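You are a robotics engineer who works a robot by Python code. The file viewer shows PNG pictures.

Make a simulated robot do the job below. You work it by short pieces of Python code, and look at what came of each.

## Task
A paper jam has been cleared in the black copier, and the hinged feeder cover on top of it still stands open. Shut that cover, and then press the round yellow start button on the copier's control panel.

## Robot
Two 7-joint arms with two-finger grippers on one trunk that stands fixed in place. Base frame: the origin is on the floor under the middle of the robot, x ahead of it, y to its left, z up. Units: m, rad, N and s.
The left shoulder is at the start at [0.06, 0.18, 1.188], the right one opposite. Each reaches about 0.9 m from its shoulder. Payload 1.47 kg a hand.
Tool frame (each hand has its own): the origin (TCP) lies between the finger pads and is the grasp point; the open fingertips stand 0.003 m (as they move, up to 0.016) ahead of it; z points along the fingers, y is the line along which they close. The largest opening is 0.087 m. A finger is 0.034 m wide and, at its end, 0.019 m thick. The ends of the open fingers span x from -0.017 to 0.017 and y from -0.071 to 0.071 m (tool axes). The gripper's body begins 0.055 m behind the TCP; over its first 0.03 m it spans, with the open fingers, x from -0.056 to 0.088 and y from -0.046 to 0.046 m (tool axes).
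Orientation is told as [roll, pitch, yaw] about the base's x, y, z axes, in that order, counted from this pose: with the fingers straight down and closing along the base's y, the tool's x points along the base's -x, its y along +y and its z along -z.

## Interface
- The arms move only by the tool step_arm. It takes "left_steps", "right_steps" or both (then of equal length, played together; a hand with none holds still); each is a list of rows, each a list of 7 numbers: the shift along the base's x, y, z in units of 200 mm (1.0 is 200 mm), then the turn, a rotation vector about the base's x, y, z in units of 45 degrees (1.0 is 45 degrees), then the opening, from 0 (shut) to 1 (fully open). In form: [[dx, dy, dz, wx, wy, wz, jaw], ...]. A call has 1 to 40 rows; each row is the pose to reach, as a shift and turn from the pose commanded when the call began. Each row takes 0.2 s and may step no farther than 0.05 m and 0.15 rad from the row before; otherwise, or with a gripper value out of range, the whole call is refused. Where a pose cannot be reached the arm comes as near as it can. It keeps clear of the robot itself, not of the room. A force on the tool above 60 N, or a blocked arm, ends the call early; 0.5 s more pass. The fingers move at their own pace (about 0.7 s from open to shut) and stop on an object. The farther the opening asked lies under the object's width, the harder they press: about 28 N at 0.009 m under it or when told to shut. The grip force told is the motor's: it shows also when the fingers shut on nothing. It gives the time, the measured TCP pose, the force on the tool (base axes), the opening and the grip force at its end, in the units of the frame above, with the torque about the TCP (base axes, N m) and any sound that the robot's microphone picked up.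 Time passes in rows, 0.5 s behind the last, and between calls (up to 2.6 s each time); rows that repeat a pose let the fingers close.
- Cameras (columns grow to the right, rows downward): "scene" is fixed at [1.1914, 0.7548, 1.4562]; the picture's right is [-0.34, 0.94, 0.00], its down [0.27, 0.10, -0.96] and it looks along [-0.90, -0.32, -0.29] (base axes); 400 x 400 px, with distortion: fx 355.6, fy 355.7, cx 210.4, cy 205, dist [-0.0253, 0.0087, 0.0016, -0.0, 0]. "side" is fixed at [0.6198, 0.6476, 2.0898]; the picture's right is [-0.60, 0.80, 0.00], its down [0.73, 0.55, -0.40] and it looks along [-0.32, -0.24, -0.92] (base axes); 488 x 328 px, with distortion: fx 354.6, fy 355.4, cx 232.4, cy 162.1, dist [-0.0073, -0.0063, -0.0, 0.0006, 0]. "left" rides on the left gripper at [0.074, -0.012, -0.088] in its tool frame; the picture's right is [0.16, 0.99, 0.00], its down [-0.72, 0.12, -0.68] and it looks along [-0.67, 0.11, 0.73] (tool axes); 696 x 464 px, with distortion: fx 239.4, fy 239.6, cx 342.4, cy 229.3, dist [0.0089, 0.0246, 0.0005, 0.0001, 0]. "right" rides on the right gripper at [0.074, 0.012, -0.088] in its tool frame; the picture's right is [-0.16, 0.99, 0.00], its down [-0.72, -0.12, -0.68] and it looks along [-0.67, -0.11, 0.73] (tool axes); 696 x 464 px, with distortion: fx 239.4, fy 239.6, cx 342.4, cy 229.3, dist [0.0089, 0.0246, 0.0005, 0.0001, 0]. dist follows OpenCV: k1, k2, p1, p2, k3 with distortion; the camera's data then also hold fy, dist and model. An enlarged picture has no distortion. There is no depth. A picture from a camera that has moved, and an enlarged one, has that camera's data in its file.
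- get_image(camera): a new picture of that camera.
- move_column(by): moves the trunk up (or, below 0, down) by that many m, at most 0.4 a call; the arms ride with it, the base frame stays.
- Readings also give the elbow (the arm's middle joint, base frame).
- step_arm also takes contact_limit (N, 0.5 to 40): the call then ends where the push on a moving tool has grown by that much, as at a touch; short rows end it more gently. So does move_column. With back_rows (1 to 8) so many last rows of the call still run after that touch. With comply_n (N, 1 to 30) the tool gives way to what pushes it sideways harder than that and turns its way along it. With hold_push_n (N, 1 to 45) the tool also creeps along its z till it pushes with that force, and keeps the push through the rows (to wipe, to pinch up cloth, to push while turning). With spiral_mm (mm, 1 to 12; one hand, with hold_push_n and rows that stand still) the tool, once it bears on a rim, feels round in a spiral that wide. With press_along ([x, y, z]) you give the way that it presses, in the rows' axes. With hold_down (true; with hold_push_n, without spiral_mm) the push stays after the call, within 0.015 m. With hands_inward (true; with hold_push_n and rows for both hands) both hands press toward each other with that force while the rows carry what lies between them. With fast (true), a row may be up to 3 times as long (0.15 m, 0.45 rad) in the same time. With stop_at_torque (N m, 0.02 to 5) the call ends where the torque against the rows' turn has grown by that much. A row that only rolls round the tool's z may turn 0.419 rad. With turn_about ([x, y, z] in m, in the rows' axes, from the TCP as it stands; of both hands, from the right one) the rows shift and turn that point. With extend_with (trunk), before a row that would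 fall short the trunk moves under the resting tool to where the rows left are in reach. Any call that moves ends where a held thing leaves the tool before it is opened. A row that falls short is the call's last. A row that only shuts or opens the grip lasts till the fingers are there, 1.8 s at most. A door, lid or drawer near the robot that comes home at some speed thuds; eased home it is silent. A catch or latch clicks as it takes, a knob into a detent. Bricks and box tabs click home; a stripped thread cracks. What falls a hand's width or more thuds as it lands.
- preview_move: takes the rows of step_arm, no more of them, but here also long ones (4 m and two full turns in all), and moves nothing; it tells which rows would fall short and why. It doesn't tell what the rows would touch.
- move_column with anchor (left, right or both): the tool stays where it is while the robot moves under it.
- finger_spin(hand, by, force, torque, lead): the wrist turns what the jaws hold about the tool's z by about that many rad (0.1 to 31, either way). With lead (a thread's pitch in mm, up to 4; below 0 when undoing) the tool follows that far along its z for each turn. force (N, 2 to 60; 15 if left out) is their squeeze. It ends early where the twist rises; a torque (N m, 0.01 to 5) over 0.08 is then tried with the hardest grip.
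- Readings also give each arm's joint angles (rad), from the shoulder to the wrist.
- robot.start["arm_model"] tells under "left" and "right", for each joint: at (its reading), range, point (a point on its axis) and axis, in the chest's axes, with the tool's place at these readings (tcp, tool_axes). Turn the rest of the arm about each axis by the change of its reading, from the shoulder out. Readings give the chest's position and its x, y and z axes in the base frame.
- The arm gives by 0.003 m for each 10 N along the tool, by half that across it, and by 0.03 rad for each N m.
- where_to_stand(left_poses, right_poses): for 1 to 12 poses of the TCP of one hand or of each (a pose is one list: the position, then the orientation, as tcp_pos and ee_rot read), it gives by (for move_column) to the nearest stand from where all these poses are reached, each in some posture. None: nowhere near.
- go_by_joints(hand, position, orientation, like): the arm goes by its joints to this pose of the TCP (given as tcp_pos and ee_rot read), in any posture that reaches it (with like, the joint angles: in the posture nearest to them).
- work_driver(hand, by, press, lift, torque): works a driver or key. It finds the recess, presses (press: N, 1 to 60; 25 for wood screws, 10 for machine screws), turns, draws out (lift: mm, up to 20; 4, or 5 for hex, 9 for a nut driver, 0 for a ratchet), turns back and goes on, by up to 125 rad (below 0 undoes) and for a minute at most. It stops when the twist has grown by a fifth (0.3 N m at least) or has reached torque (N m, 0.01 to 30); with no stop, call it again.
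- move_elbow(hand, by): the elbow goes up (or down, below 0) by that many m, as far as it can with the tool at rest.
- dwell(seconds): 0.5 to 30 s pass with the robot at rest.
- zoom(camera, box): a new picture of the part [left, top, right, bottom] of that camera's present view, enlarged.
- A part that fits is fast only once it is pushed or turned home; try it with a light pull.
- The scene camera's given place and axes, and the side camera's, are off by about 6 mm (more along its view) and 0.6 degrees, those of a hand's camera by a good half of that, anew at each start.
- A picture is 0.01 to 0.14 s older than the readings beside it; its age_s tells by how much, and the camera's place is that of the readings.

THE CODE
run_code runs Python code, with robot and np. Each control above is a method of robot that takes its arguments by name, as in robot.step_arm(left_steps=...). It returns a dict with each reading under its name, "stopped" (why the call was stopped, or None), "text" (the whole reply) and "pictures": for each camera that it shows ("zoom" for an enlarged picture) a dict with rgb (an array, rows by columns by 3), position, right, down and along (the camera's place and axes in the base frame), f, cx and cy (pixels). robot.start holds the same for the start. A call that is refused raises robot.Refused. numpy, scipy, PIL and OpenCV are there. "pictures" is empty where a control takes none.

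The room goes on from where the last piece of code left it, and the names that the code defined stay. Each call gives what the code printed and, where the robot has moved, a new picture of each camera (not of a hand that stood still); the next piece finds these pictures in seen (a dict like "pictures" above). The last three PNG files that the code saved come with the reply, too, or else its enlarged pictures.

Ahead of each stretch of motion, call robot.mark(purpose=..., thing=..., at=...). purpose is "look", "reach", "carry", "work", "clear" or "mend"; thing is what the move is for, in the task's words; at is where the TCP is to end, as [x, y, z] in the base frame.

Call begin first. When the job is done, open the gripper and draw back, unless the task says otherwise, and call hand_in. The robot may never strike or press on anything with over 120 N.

Request:
begin()

```text
The code runs in /workdir/runs/start0.
time: 0.0
left_tcp_pos: [0.3397, 0.3619, 1.4695]
left_ee_rot: [-0.002, 0.0, 0.0]
left_force: [0.5, 0.2, 0.8]
left_wrist_torque: [0.0, 0.01, 0.0]
left_width: 0.0867
left_finger_force: 0.1
left_joint angles: [0.545, -0.195, 0.387, 1.421, -0.283, 1.834, -0.246]
left_elbow: [0.0384, 0.275, 1.5413]
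right_tcp_pos: [0.3168, 0.0548, 1.4658]
right_ee_rot: [0.0, 0.001, -0.002]
right_force: [0.0, 0.1, 0.8]
right_wrist_torque: [-0.02, 0.01, 0.02]
right_width: 0.0868
right_finger_force: 0.0
right_joint angles: [-0.841, 0.241, 0.175, 1.391, -0.229, 1.808, 0.997]
right_elbow: [0.1355, -0.2042, 1.5467]
trunk travel left (down, up): [-0.187, 0.043]
chest position: [0.0289, -0.0001, 1.1873]
chest axes: [[1.0, 0.0, 0.0], [0.0, 1.0, 0.0], [0.0, 0.0, 1.0]]
at 0 s; pictures: scene, right, left, side
```

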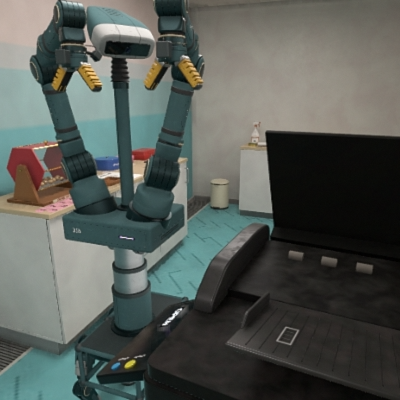

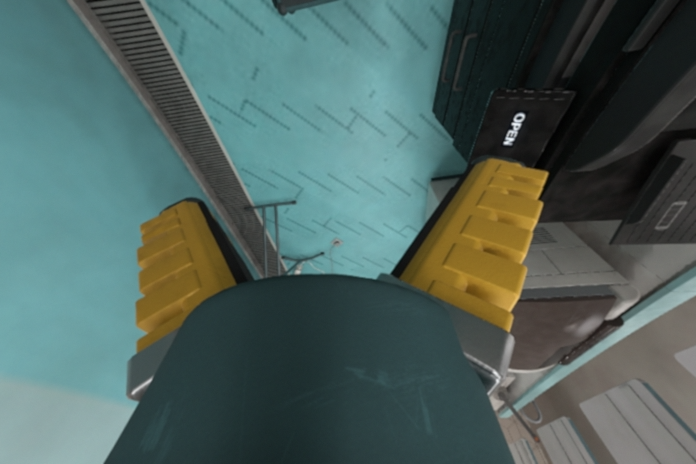

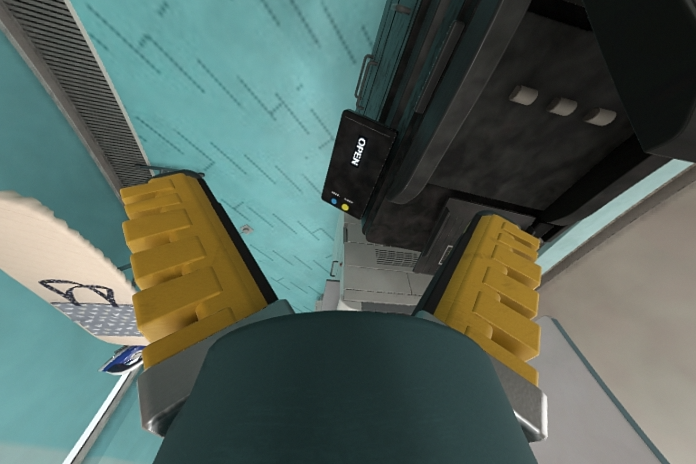

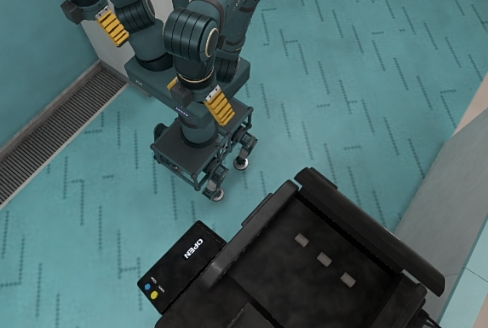

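```python
import pprint
print(robot.start.keys())
for k,v in robot.start['pictures'].items():
    print(k,{a:b for a,b in v.items() if a!='rgb'})
pprint.pprint(robot.start['arm_model'])
from PIL import Image
for c in ['scene','side','left']:
    im=Image.fromarray(robot.start['pictures'][c]['rgb'])
    im=np.array(im.resize((im.width*(2 if c=='left' else 3),im.height*(2 if c=='left' else 3)),Image.BICUBIC))
    im=(255*(im/255.)**0.55).astype(np.uint8)
    Image.fromarray(im).save(f'{c}0.png')
```

```text
dict_keys(['stopped', 'text', 'time', 'left_tcp_pos', 'left_ee_rot', 'left_force', 'left_wrist_torque', 'left_width', 'left_finger_force', 'left_joint angles', 'left_elbow', 'right_tcp_pos', 'right_ee_rot', 'right_force', 'right_wrist_torque', 'right_width', 'right_finger_force', 'right_joint angles', 'right_elbow', 'trunk travel left (down, up)', 'chest position', 'chest axes', 'pictures', 'arm_model'])
scene {'position': array([1.1914, 0.7548, 1.4562]), 'right': array([-0.3376,  0.9413,  0.    ]), 'down': array([ 0.2737,  0.0982, -0.9568]), 'along': array([-0.9006, -0.323 , -0.2907]), 'f': 355.6, 'cx': 210.4, 'cy': 205.0, 'fy': 355.7, 'dist': array([-0.0253,  0.0087,  0.0016, -0.    ,  0.    ]), 'model': 'radial', 'age_s': 0.07}
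right {'position': array([0.24  , 0.0664, 1.5541]), 'right': array([ 0.1555,  0.9878, -0.0019]), 'down': array([ 0.7237, -0.1126,  0.6808]), 'along': array([ 0.6724, -0.1072, -0.7324]), 'f': 239.4, 'cx': 342.4, 'cy': 229.3, 'fy': 239.6, 'dist': array([0.0089, 0.0246, 0.0005, 0.0001, 0.    ]), 'model': 'radial', 'age_s': 0.088}
left {'position': array([0.266 , 0.3514, 1.5581]), 'right': array([-1.589e-01,  9.873e-01, -4.000e-04]), 'down': array([0.7238, 0.1168, 0.68  ]), 'along': array([ 0.6714,  0.1078, -0.7331]), 'f': 239.4, 'cx': 342.4, 'cy': 229.3, 'fy': 239.6, 'dist': array([0.0089, 0.0246, 0.0005, 0.0001, 0.    ]), 'model': 'radial', 'age_s': 0.085}
side {'position': array([0.6198, 0.6476, 2.0898]), 'right': array([-0.5987,  0.801 ,  0.    ]), 'down': array([ 0.7349,  0.5493, -0.3978]), 'along': array([-0.3186, -0.2382, -0.9175]), 'f': 354.6, 'cx': 232.4, 'cy': 162.1, 'fy': 355.4, 'dist': array([-0.0073, -0.0063, -0.    ,  0.0006,  0.    ]), 'model': 'radial', 'age_s': 0.065}
{'left': {'at': [0.54507,
                 -0.19513,
                 0.38659,
                 1.42017,
                 -0.28205,
                 1.83364,
                 -0.24609],
          'axis': [[0.0, 0.3429, 0.9394],
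                   [-0.5185, 0.8032, -0.2932],
                   [0.1657, -0.242, -0.956],
                   [-0.1639, 0.9492, -0.2687],
                   [-0.9366, -0.2353, -0.2598],
                   [-0.2437, 0.9699, 0.0001],
                   [0.0, 0.0, 1.0]],
          'point': [[0.03, 0.1229, -0.1556],
                    [0.03, 0.1797, 0.0],
                    [0.0119, 0.2061, 0.1044],
                    [0.0062, 0.2753, 0.3524],
                    [0.0952, 0.3085, 0.4152],
                    [0.3092, 0.3622, 0.4745],
                    [0.3092, 0.3623, 0.4045]],
          'range': [[-2.25147, 2.25147],
                    [-1.46608, 2.05949],
                    [-2.56563, 2.56563],
                    [0.03491, 2.56563],
                    [-2.86234, 2.86234],
                    [-2.00713, 2.00713],
                    [-3.00197, 3.00197]],
          'slides': [False, False, False, False, False, False, False],
          'tcp': [0.3092, 0.3623, 0.2821],
          'tool_axes': [[-1.0, -0.0001, 0.0],
                        [-0.0001, 1.0, 0.0001],
                        [0.0, 0.0, -1.0]]},
 'right': {'at': [-0.8416,
                  0.24173,
                  0.17418,
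                  1.39085,
                  -0.22916,
                  1.80886,
                  0.99606],
           'axis': [[0.0, 0.3429, -0.9394],
                    [-0.7457, 0.6259, 0.2285],
                    [0.1595, -0.1653, 0.9733],
                    [-0.8465, 0.4844, 0.221],
                    [0.5283, 0.8156, 0.2358],
                    [-0.8394, 0.5436, 0.0002],
                    [-0.0002, 0.0001, -1.0]],
           'point': [[0.03, -0.1229, -0.1556],
                     [0.03, -0.1797, 0.0],
                     [0.0474, -0.1977, 0.1063],
                     [0.1071, -0.2076, 0.3566],
                     [0.1664, -0.1318, 0.4175],
                     [0.2871, 0.0546, 0.4714],
                     [0.2871, 0.0546, 0.4014]],
           'range': [[-2.25147, 2.25147],
                     [-1.46608, 2.05949],
                     [-2.56563, 2.56563],
                     [0.03491, 2.56563],
                     [-2.86234, 2.86234],
                     [-2.00713, 2.00713],
                     [-3.00197, 3.00197]],
           'slides': [False, False, False, False, False, False, False],
           'tcp': [0.2871, 0.0546, 0.279],
           'tool_axes': [[-1.0, 0.0, 0.0002],
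                         [0.0, 1.0, 0.0001],
                         [-0.0002, 0.0001, -1.0]]}}
at 0 s; pictures: scene0.png, side0.png, left0.png
```

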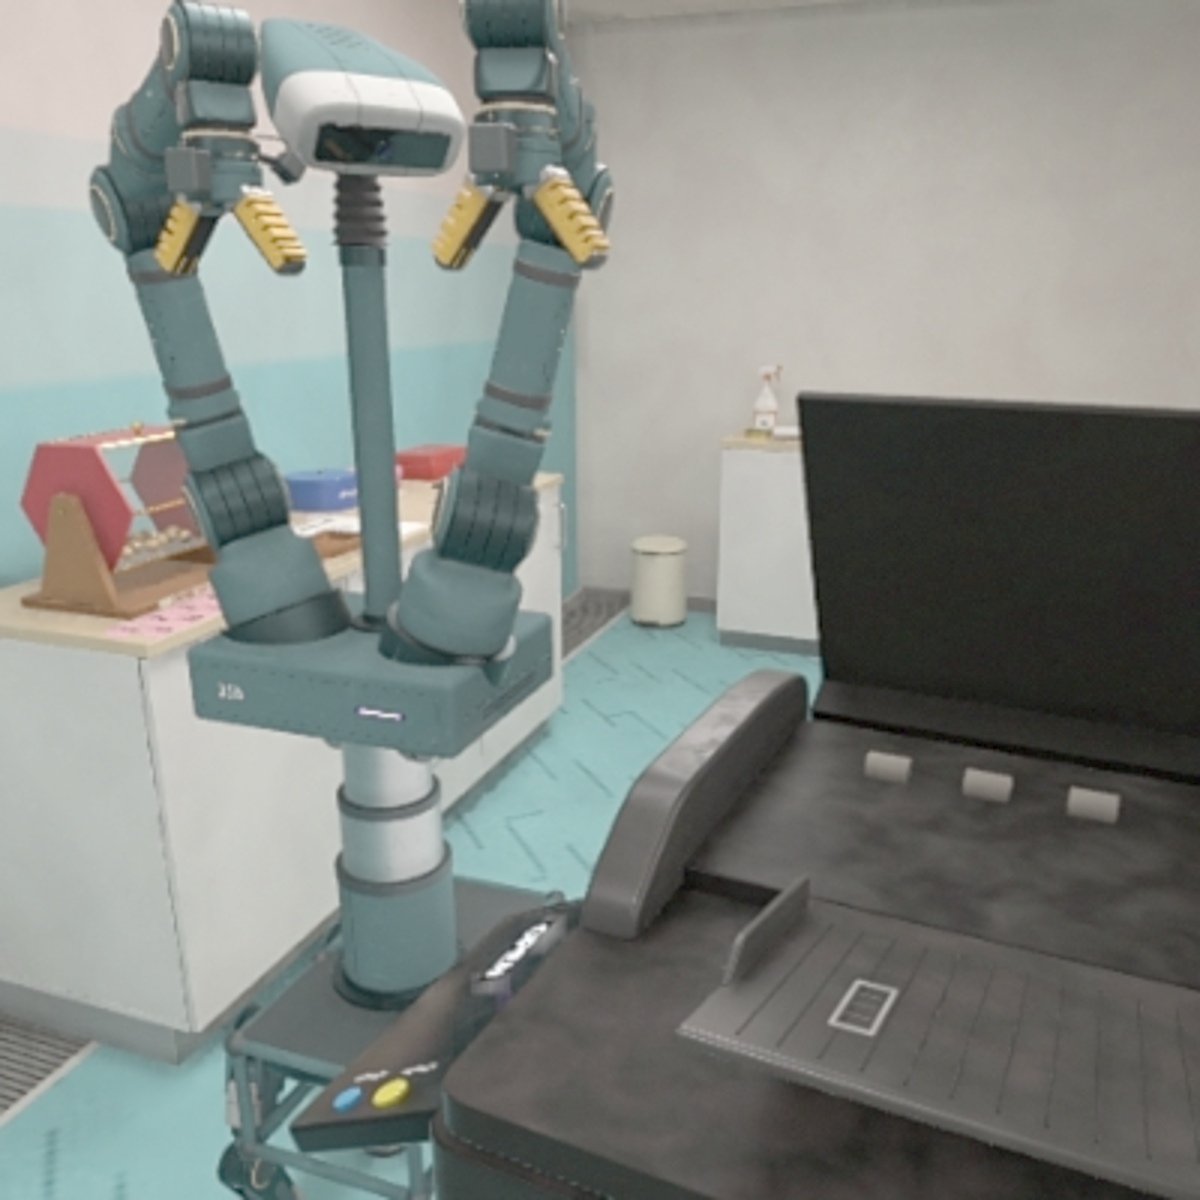

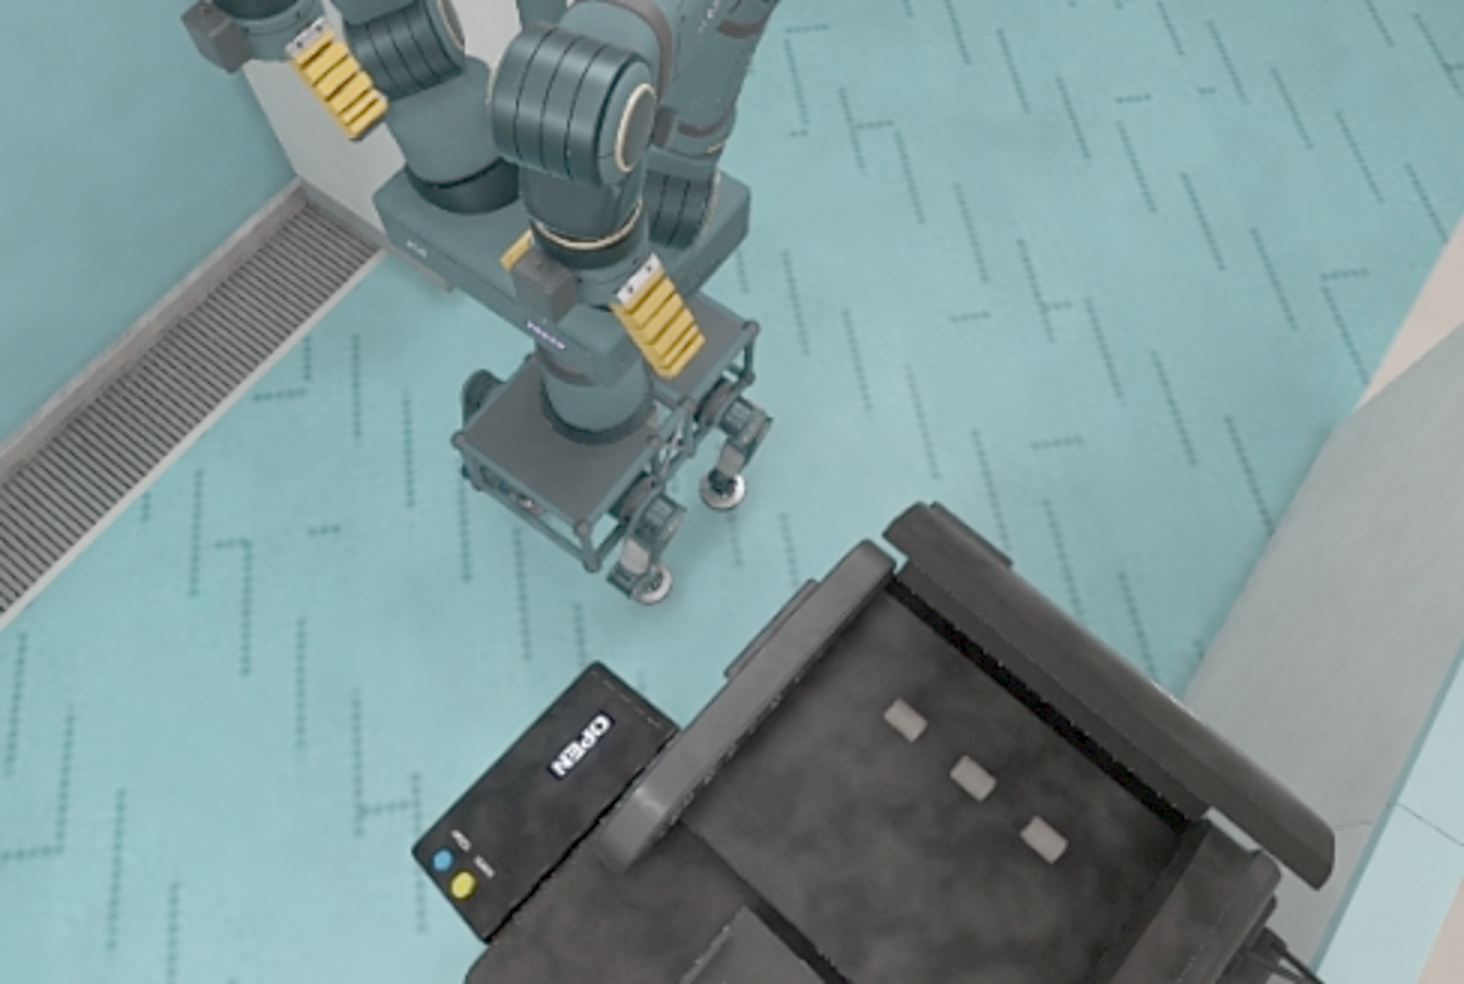

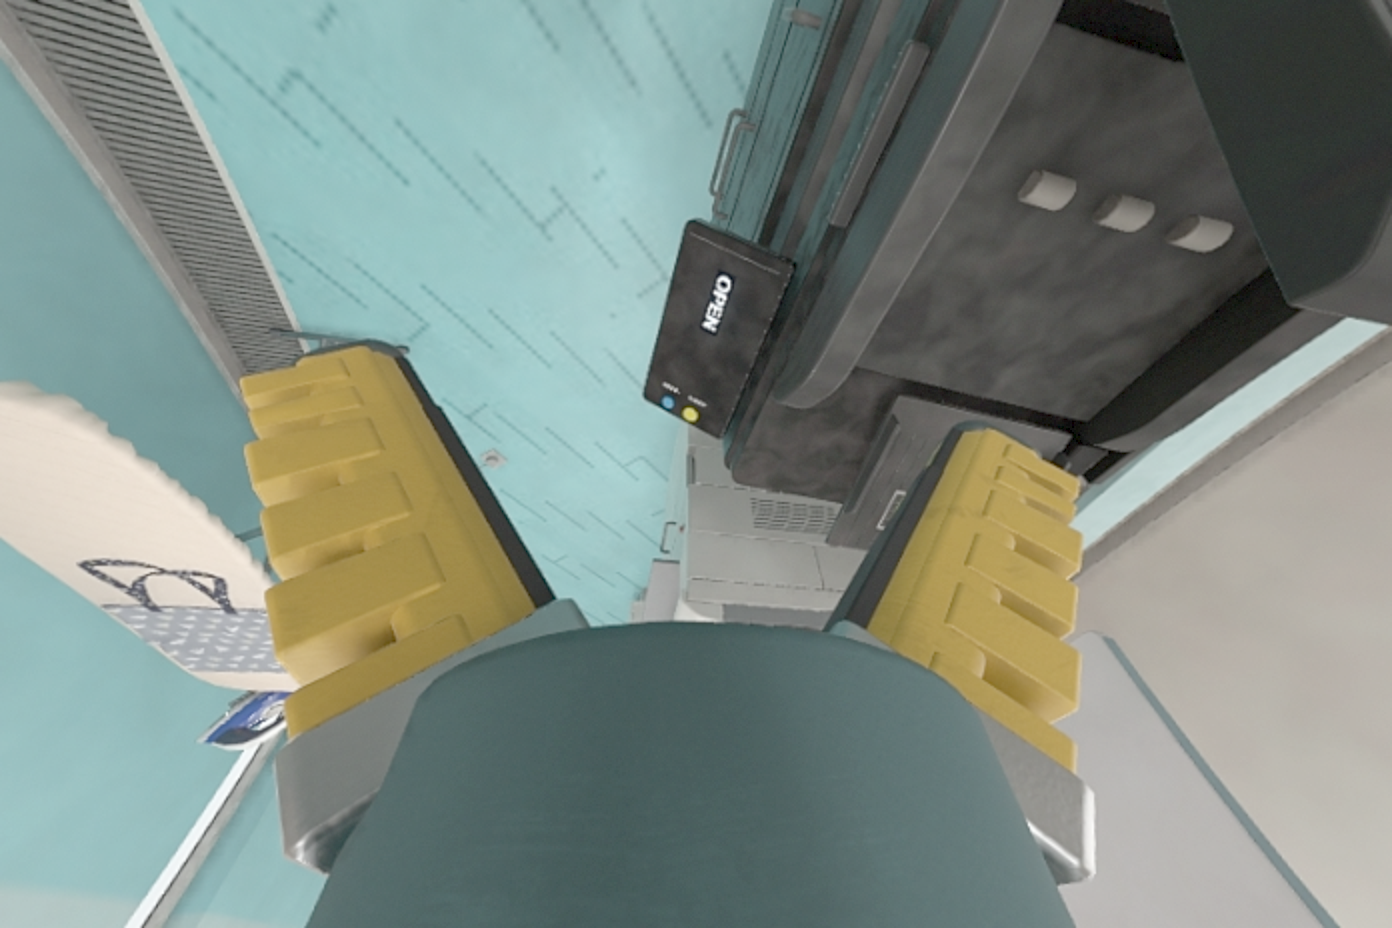

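```python
import cv2
def save(p,name,g=0.5,s=1):
    im=p['rgb']
    if s!=1: im=cv2.resize(im,None,fx=s,fy=s,interpolation=cv2.INTER_CUBIC)
    Image.fromarray((255*(im/255.)**g).astype(np.uint8)).save(name)
Z={}
def zoom(cam,box,name,g=0.5,s=1):
    r=robot.zoom(camera=cam,box=box); p=r['pictures']['zoom']; Z[name]=p
    print(name,p['rgb'].shape,{a:b for a,b in p.items() if a!='rgb'})
    save(p,name+'.png',g,s); return p
zoom('side',[270,140,458,328],'side_cover',s=2)
zoom('scene',[220,110,400,290],'scene_cover',s=2)
zoom('left',[460,0,696,236],'left_cover',s=2)
```

```text
side_cover (327, 488, 3) {'position': array([0.6198, 0.6476, 2.0898]), 'right': array([-0.5987,  0.801 ,  0.    ]), 'down': array([ 0.7349,  0.5493, -0.3978]), 'along': array([-0.3186, -0.2382, -0.9175]), 'f': 615.4, 'cx': 37.6, 'cy': 38.3, 'age_s': 0.065}
scene_cover (400, 400, 3) {'position': array([1.1914, 0.7548, 1.4562]), 'right': array([-0.3376,  0.9413,  0.    ]), 'down': array([ 0.2737,  0.0982, -0.9568]), 'along': array([-0.9006, -0.323 , -0.2907]), 'f': 782.9, 'cx': -21.2, 'cy': 211.6, 'age_s': 0.07}
left_cover (460, 696, 3) {'position': array([0.266 , 0.3514, 1.5581]), 'right': array([-1.589e-01,  9.873e-01, -4.000e-04]), 'down': array([0.7238, 0.1168, 0.68  ]), 'along': array([ 0.6714,  0.1078, -0.7331]), 'f': 483.4, 'cx': -92.0, 'cy': 446.2, 'age_s': 0.085}
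at 0 s; pictures: side_cover.png, scene_cover.png, left_cover.png
```

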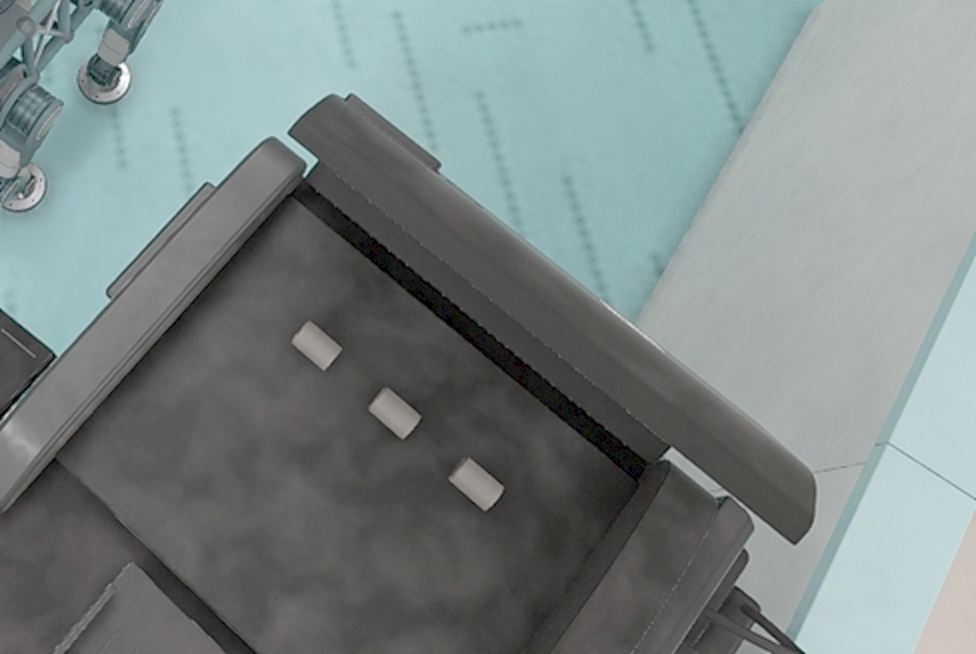

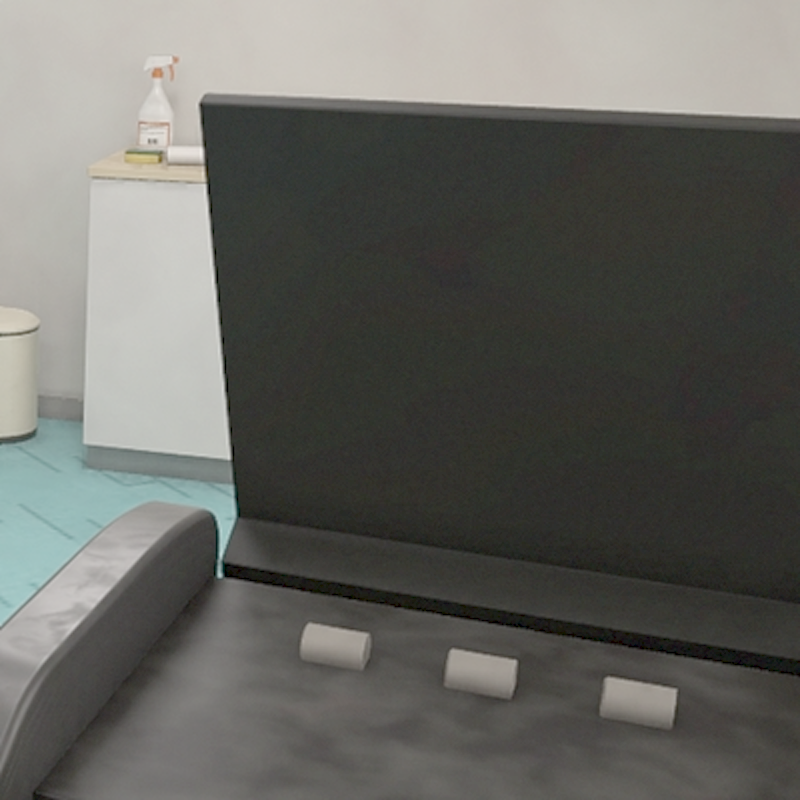

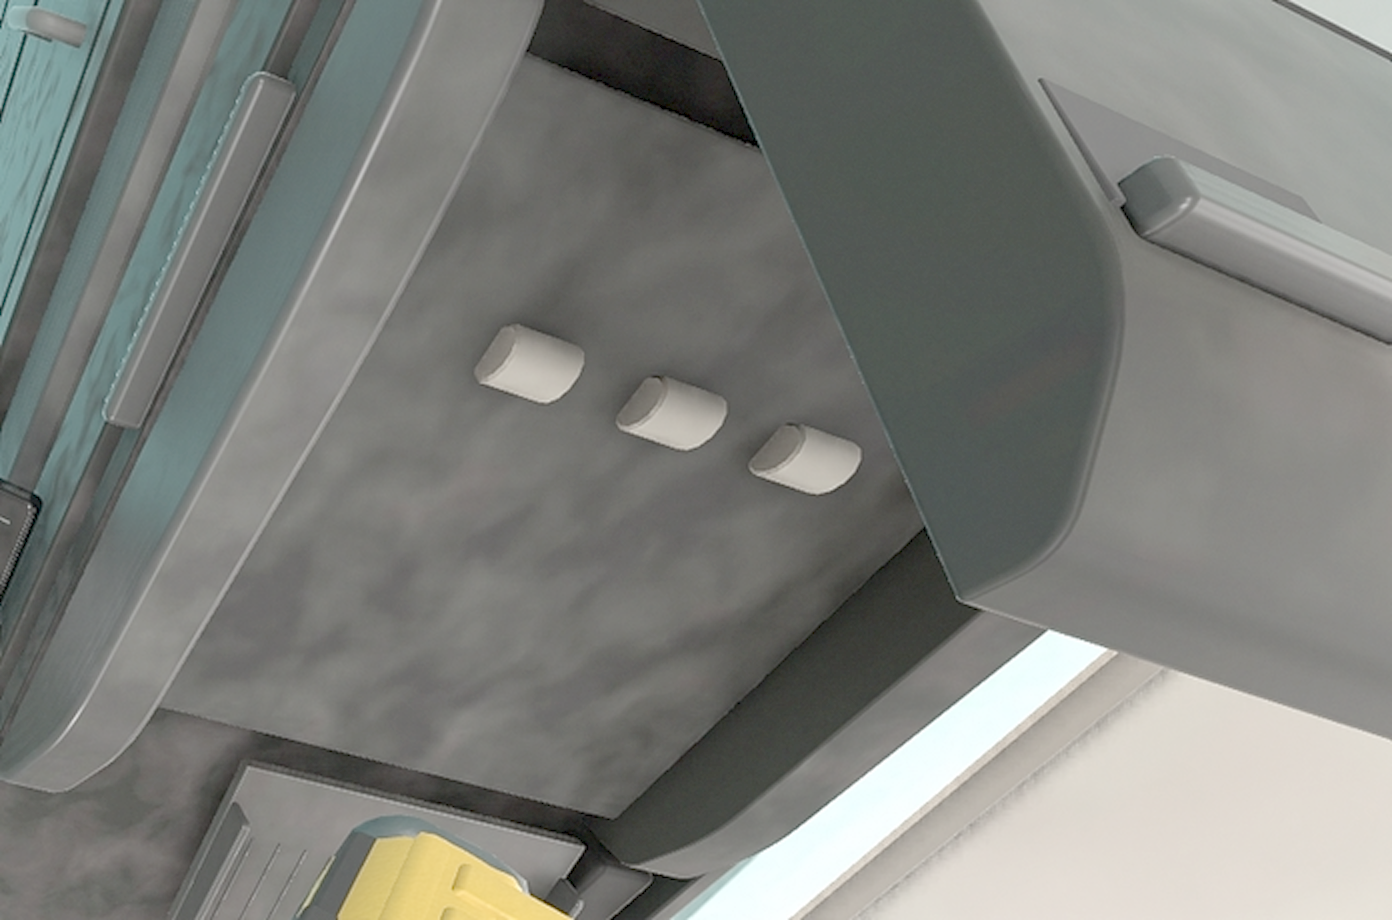

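```python
np.set_printoptions(precision=4,suppress=True)
def ray(p,u,v):
    if 'dist' in p:
        K=np.array([[p['f'],0,p['cx']],[0,p['fy'],p['cy']],[0,0,1]])
        x,y=cv2.undistortPoints(np.array([[[u,v]]],float),K,np.array(p['dist']))[0,0]
    else:
        x=(u-p['cx'])/p['f']; y=(v-p['cy'])/p.get('fy',p['f'])
    d=p['along']+x*p['right']+y*p['down']
    return np.array(p['position']),d/np.linalg.norm(d)
def proj(p,X):
    d=np.array(X)-p['position']; z=d@p['along']; x=d@p['right']/z; y=d@p['down']/z
    if 'dist' in p:
        k1,k2,p1,p2,k3=p['dist']; r2=x*x+y*y; s=1+k1*r2+k2*r2*r2+k3*r2**3
        x,y=x*s+2*p1*x*y+p2*(r2+2*x*x),y*s+p1*(r2+2*y*y)+2*p2*x*y
    return np.array([p['cx']+p['f']*x,p['cy']+p.get('fy',p['f'])*y])
def tri(*rs):
    A=np.zeros((3,3));b=np.zeros(3)
    for o,d in rs:
        M=np.eye(3)-np.outer(d,d);A+=M;b+=M@o
    X=np.linalg.solve(A,b)
    return X,np.array([np.linalg.norm(np.cross(X-o,d)) for o,d in rs])
def zr(n,u,v,s=2): return ray(Z[n],(u+.5)/s-.5,(v+.5)/s-.5)
print('corner',tri(zr('scene_cover',201,106),zr('side_cover',289,131),zr('left_cover',957,598)))
for a,b,c in [((335,645),(316,346),(530,363)),((481,673),(394,413),(672,413)),((638,702),(476,484),(805,458))]:
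    print('roller',tri(zr('scene_cover',*a),zr('side_cover',*b),zr('left_cover',*c)))
zoom('side',[125,210,235,320],'side_panel',s=2)
zoom('scene',[90,290,200,400],'scene_panel',s=2)
zoom('left',[300,100,420,230],'left_panel',s=2)
```

```text
corner (array([0.3193, 0.5883, 1.3741]), array([0.004 , 0.0023, 0.0038]))
roller (array([0.3385, 0.6851, 1.0729]), array([0.0052, 0.003 , 0.0057]))
roller (array([0.3466, 0.7649, 1.0724]), array([0.0044, 0.0026, 0.0052]))
roller (array([0.3545, 0.8447, 1.0718]), array([0.0039, 0.0029, 0.0046]))
side_panel (327, 488, 3) {'position': array([0.6198, 0.6476, 2.0898]), 'right': array([-0.5987,  0.801 ,  0.    ]), 'down': array([ 0.7349,  0.5493, -0.3978]), 'along': array([-0.3186, -0.2382, -0.9175]), 'f': 1053.1, 'cx': 400.2, 'cy': -142.0, 'age_s': 0.065}
scene_panel (400, 400, 3) {'position': array([1.1914, 0.7548, 1.4562]), 'right': array([-0.3376,  0.9413,  0.    ]), 'down': array([ 0.2737,  0.0982, -0.9568]), 'along': array([-0.9006, -0.323 , -0.2907]), 'f': 1279.2, 'cx': 436.7, 'cy': -305.7, 'age_s': 0.07}
left_panel (460, 696, 3) {'position': array([0.266 , 0.3514, 1.5581]), 'right': array([-0.1589,  0.9873, -0.0004]), 'down': array([0.7238, 0.1168, 0.68  ]), 'along': array([ 0.6714,  0.1078, -0.7331]), 'f': 850.4, 'cx': 285.6, 'cy': 457.1, 'age_s': 0.085}
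at 0 s; pictures: side_panel.png, scene_panel.png, left_panel.png
```

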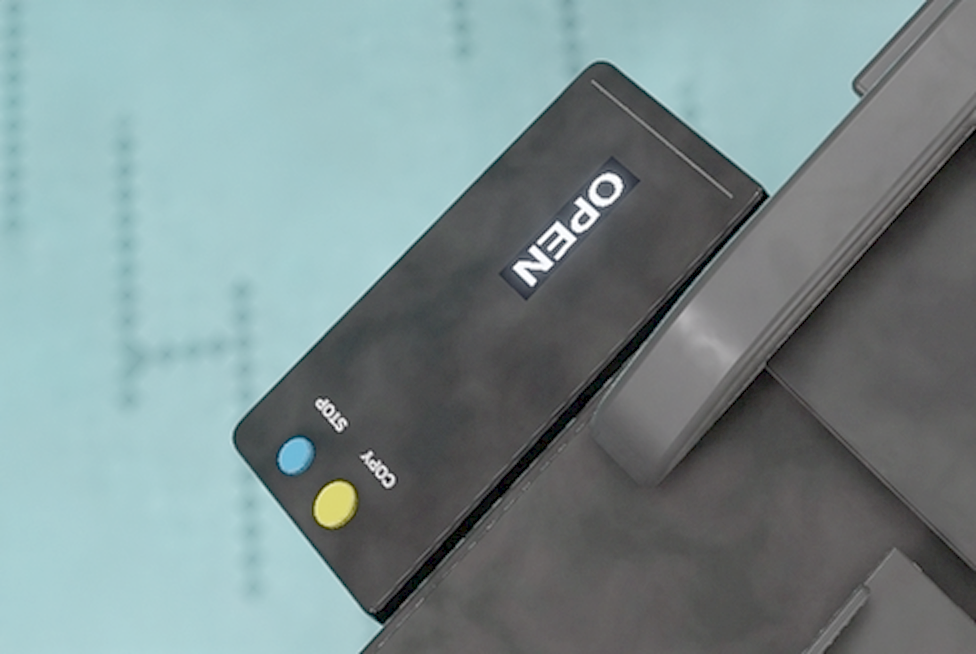

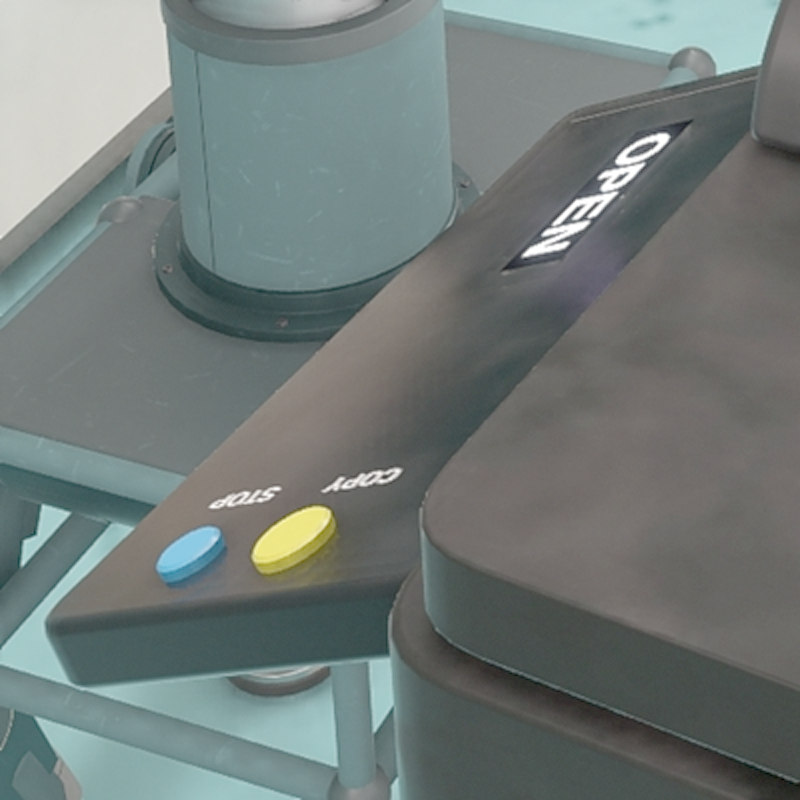

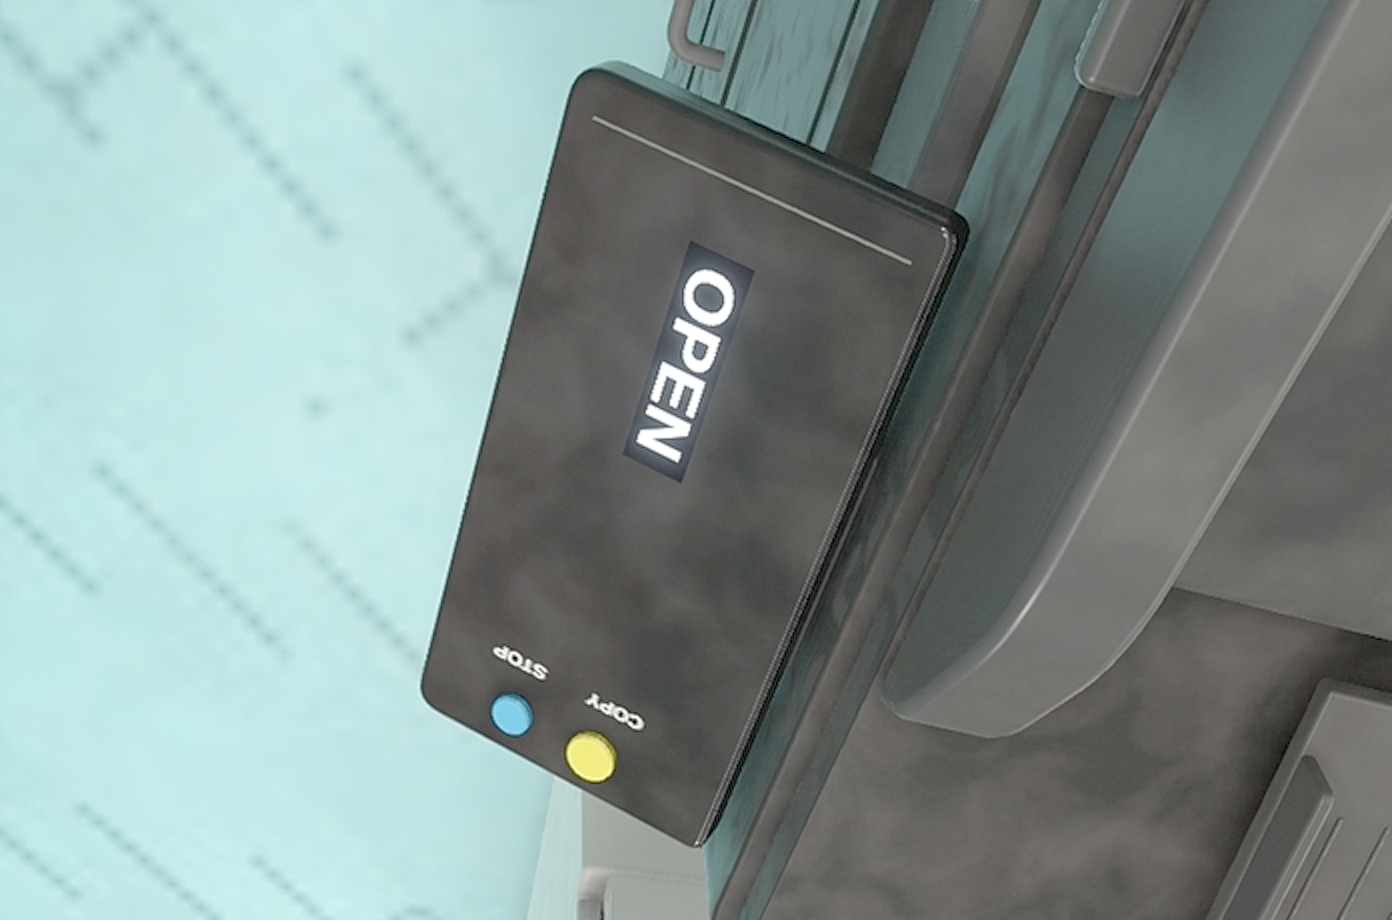

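```python
zoom('right',[450,60,600,190],'right_panel',s=2)
zoom('right',[540,0,696,260],'right_cov',s=2)
zoom('scene',[235,205,305,275],'scene_hinge',s=2)
```

```text
right_panel (460, 696, 3) {'position': array([0.24  , 0.0664, 1.5541]), 'right': array([ 0.1555,  0.9878, -0.0019]), 'down': array([ 0.7237, -0.1126,  0.6808]), 'along': array([ 0.6724, -0.1072, -0.7324]), 'f': 856.4, 'cx': -284.6, 'cy': 595.3, 'age_s': 0.088}
right_cov (460, 696, 3) {'position': array([0.24  , 0.0664, 1.5541]), 'right': array([ 0.1555,  0.9878, -0.0019]), 'down': array([ 0.7237, -0.1126,  0.6808]), 'along': array([ 0.6724, -0.1072, -0.7324]), 'f': 447.3, 'cx': -37.8, 'cy': 403.5, 'age_s': 0.088}
scene_hinge (400, 400, 3) {'position': array([1.1914, 0.7548, 1.4562]), 'right': array([-0.3376,  0.9413,  0.    ]), 'down': array([ 0.2737,  0.0982, -0.9568]), 'along': array([-0.9006, -0.323 , -0.2907]), 'f': 2025.2, 'cx': -140.2, 'cy': 0.4, 'age_s': 0.07}
at 0 s; pictures: right_panel.png, right_cov.png, scene_hinge.png
```

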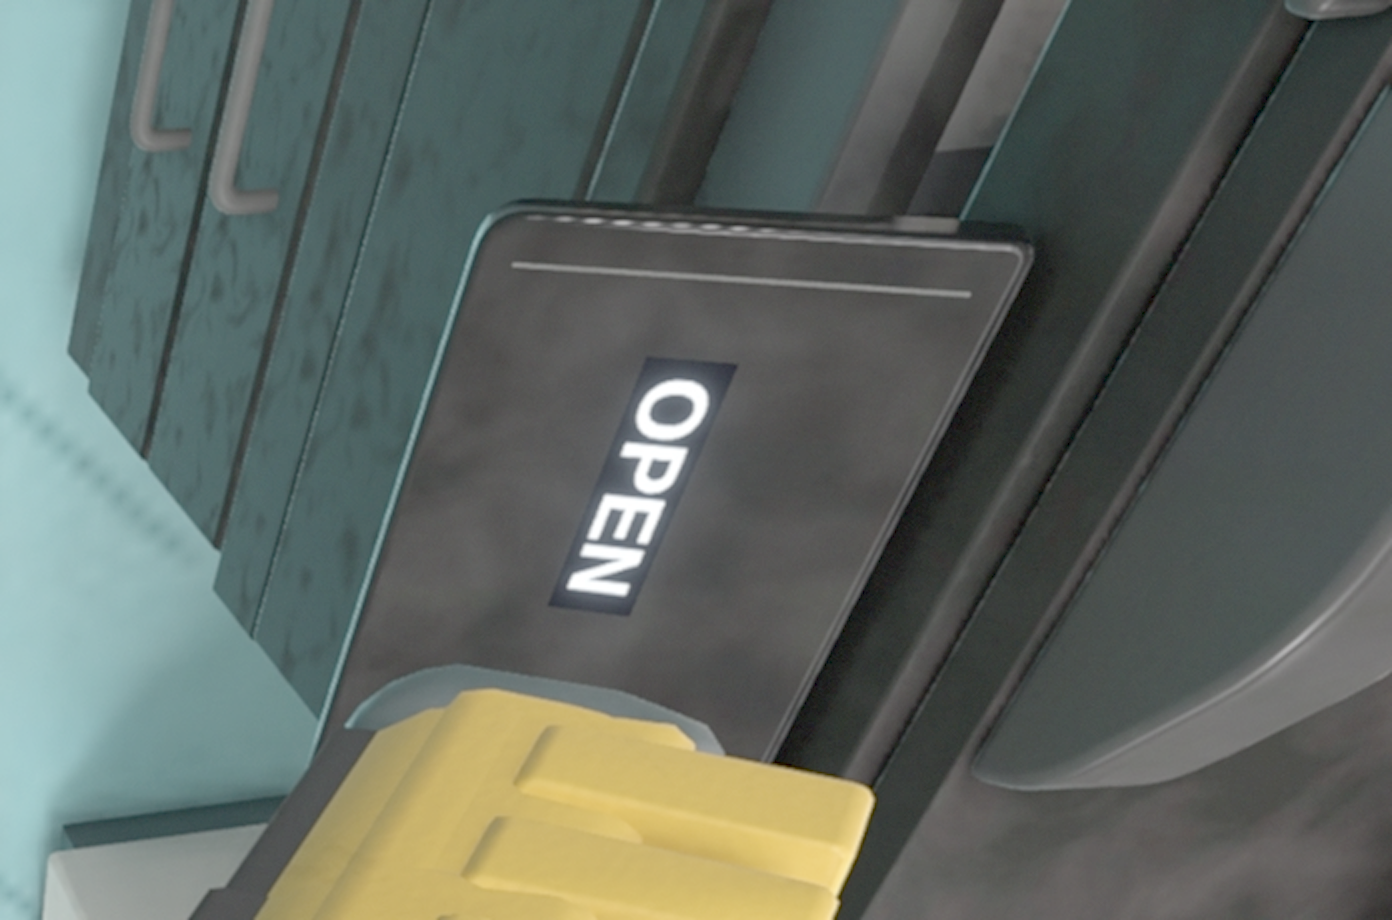

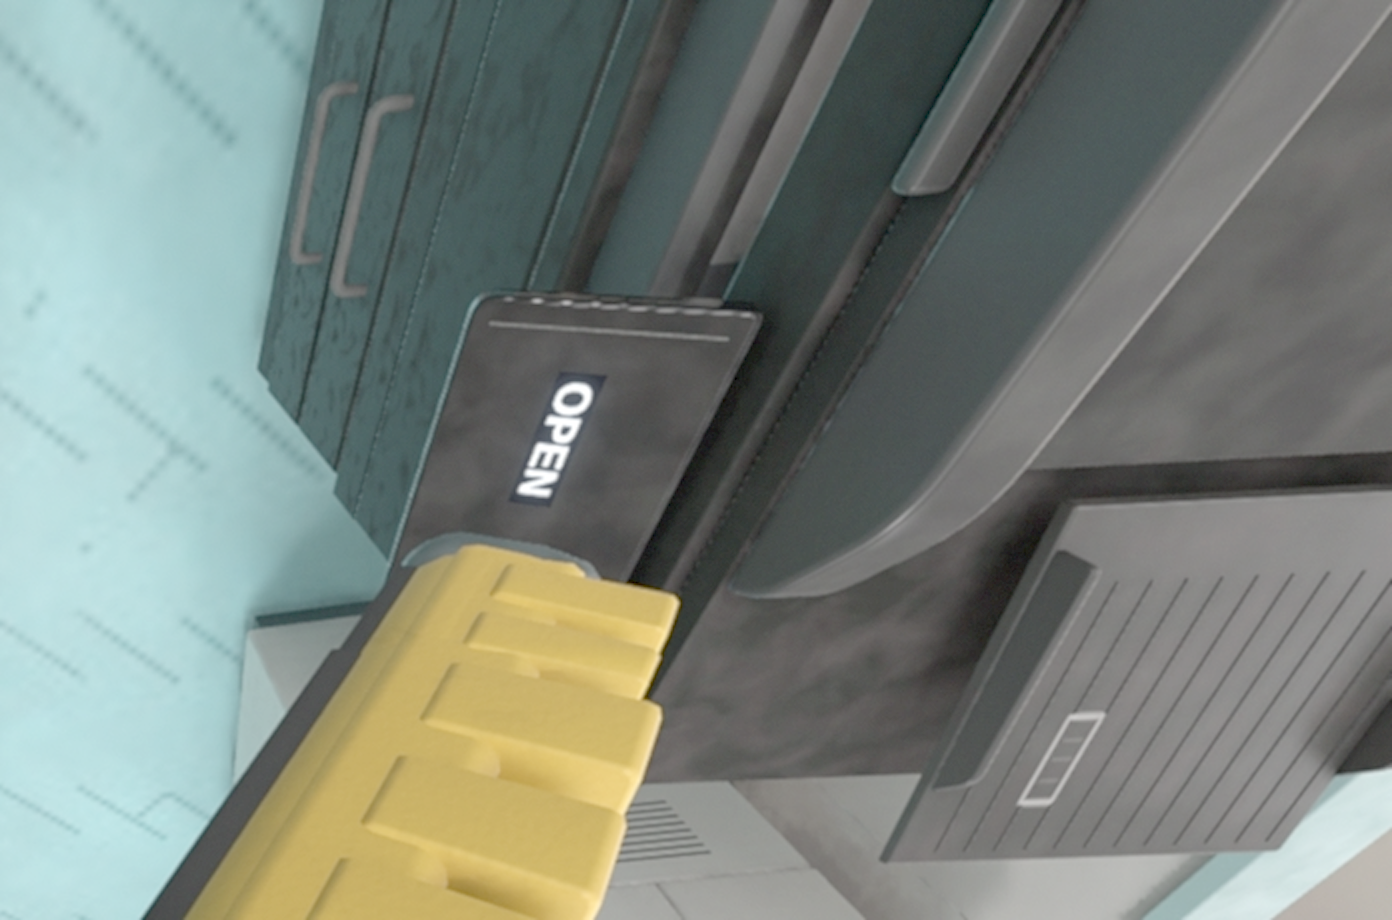

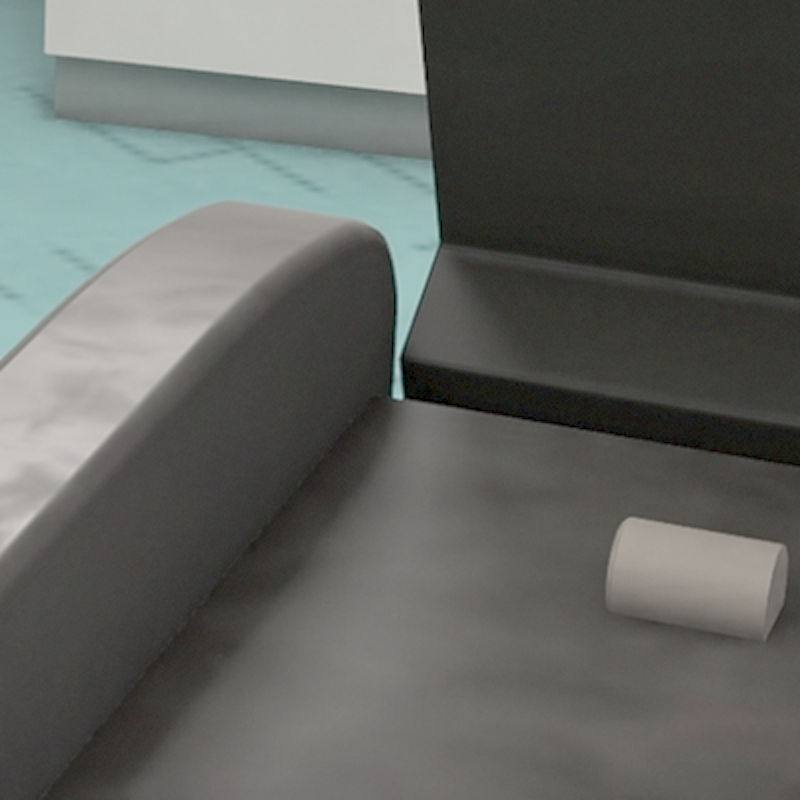

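```python
zoom('side',[275,155,355,215],'side_near',s=2)
zoom('side',[385,255,465,328],'side_far',s=2)
zoom('scene',[130,20,220,110],'scene_hand',s=2)
```

```text
side_near (327, 488, 3) {'position': array([0.6198, 0.6476, 2.0898]), 'right': array([-0.5987,  0.801 ,  0.    ]), 'down': array([ 0.7349,  0.5493, -0.3978]), 'along': array([-0.3186, -0.2382, -0.9175]), 'f': 1938.2, 'cx': -207.7, 'cy': 38.6, 'age_s': 0.065}
side_far (327, 488, 3) {'position': array([0.6198, 0.6476, 2.0898]), 'right': array([-0.5987,  0.801 ,  0.    ]), 'down': array([ 0.7349,  0.5493, -0.3978]), 'along': array([-0.3186, -0.2382, -0.9175]), 'f': 1572.9, 'cx': -614.2, 'cy': -412.0, 'age_s': 0.065}
scene_hand (400, 400, 3) {'position': array([1.1914, 0.7548, 1.4562]), 'right': array([-0.3376,  0.9413,  0.    ]), 'down': array([ 0.2737,  0.0982, -0.9568]), 'along': array([-0.9006, -0.323 , -0.2907]), 'f': 1553.9, 'cx': 356.0, 'cy': 816.2, 'age_s': 0.07}
at 0 s; pictures: side_near.png, side_far.png, scene_hand.png
```

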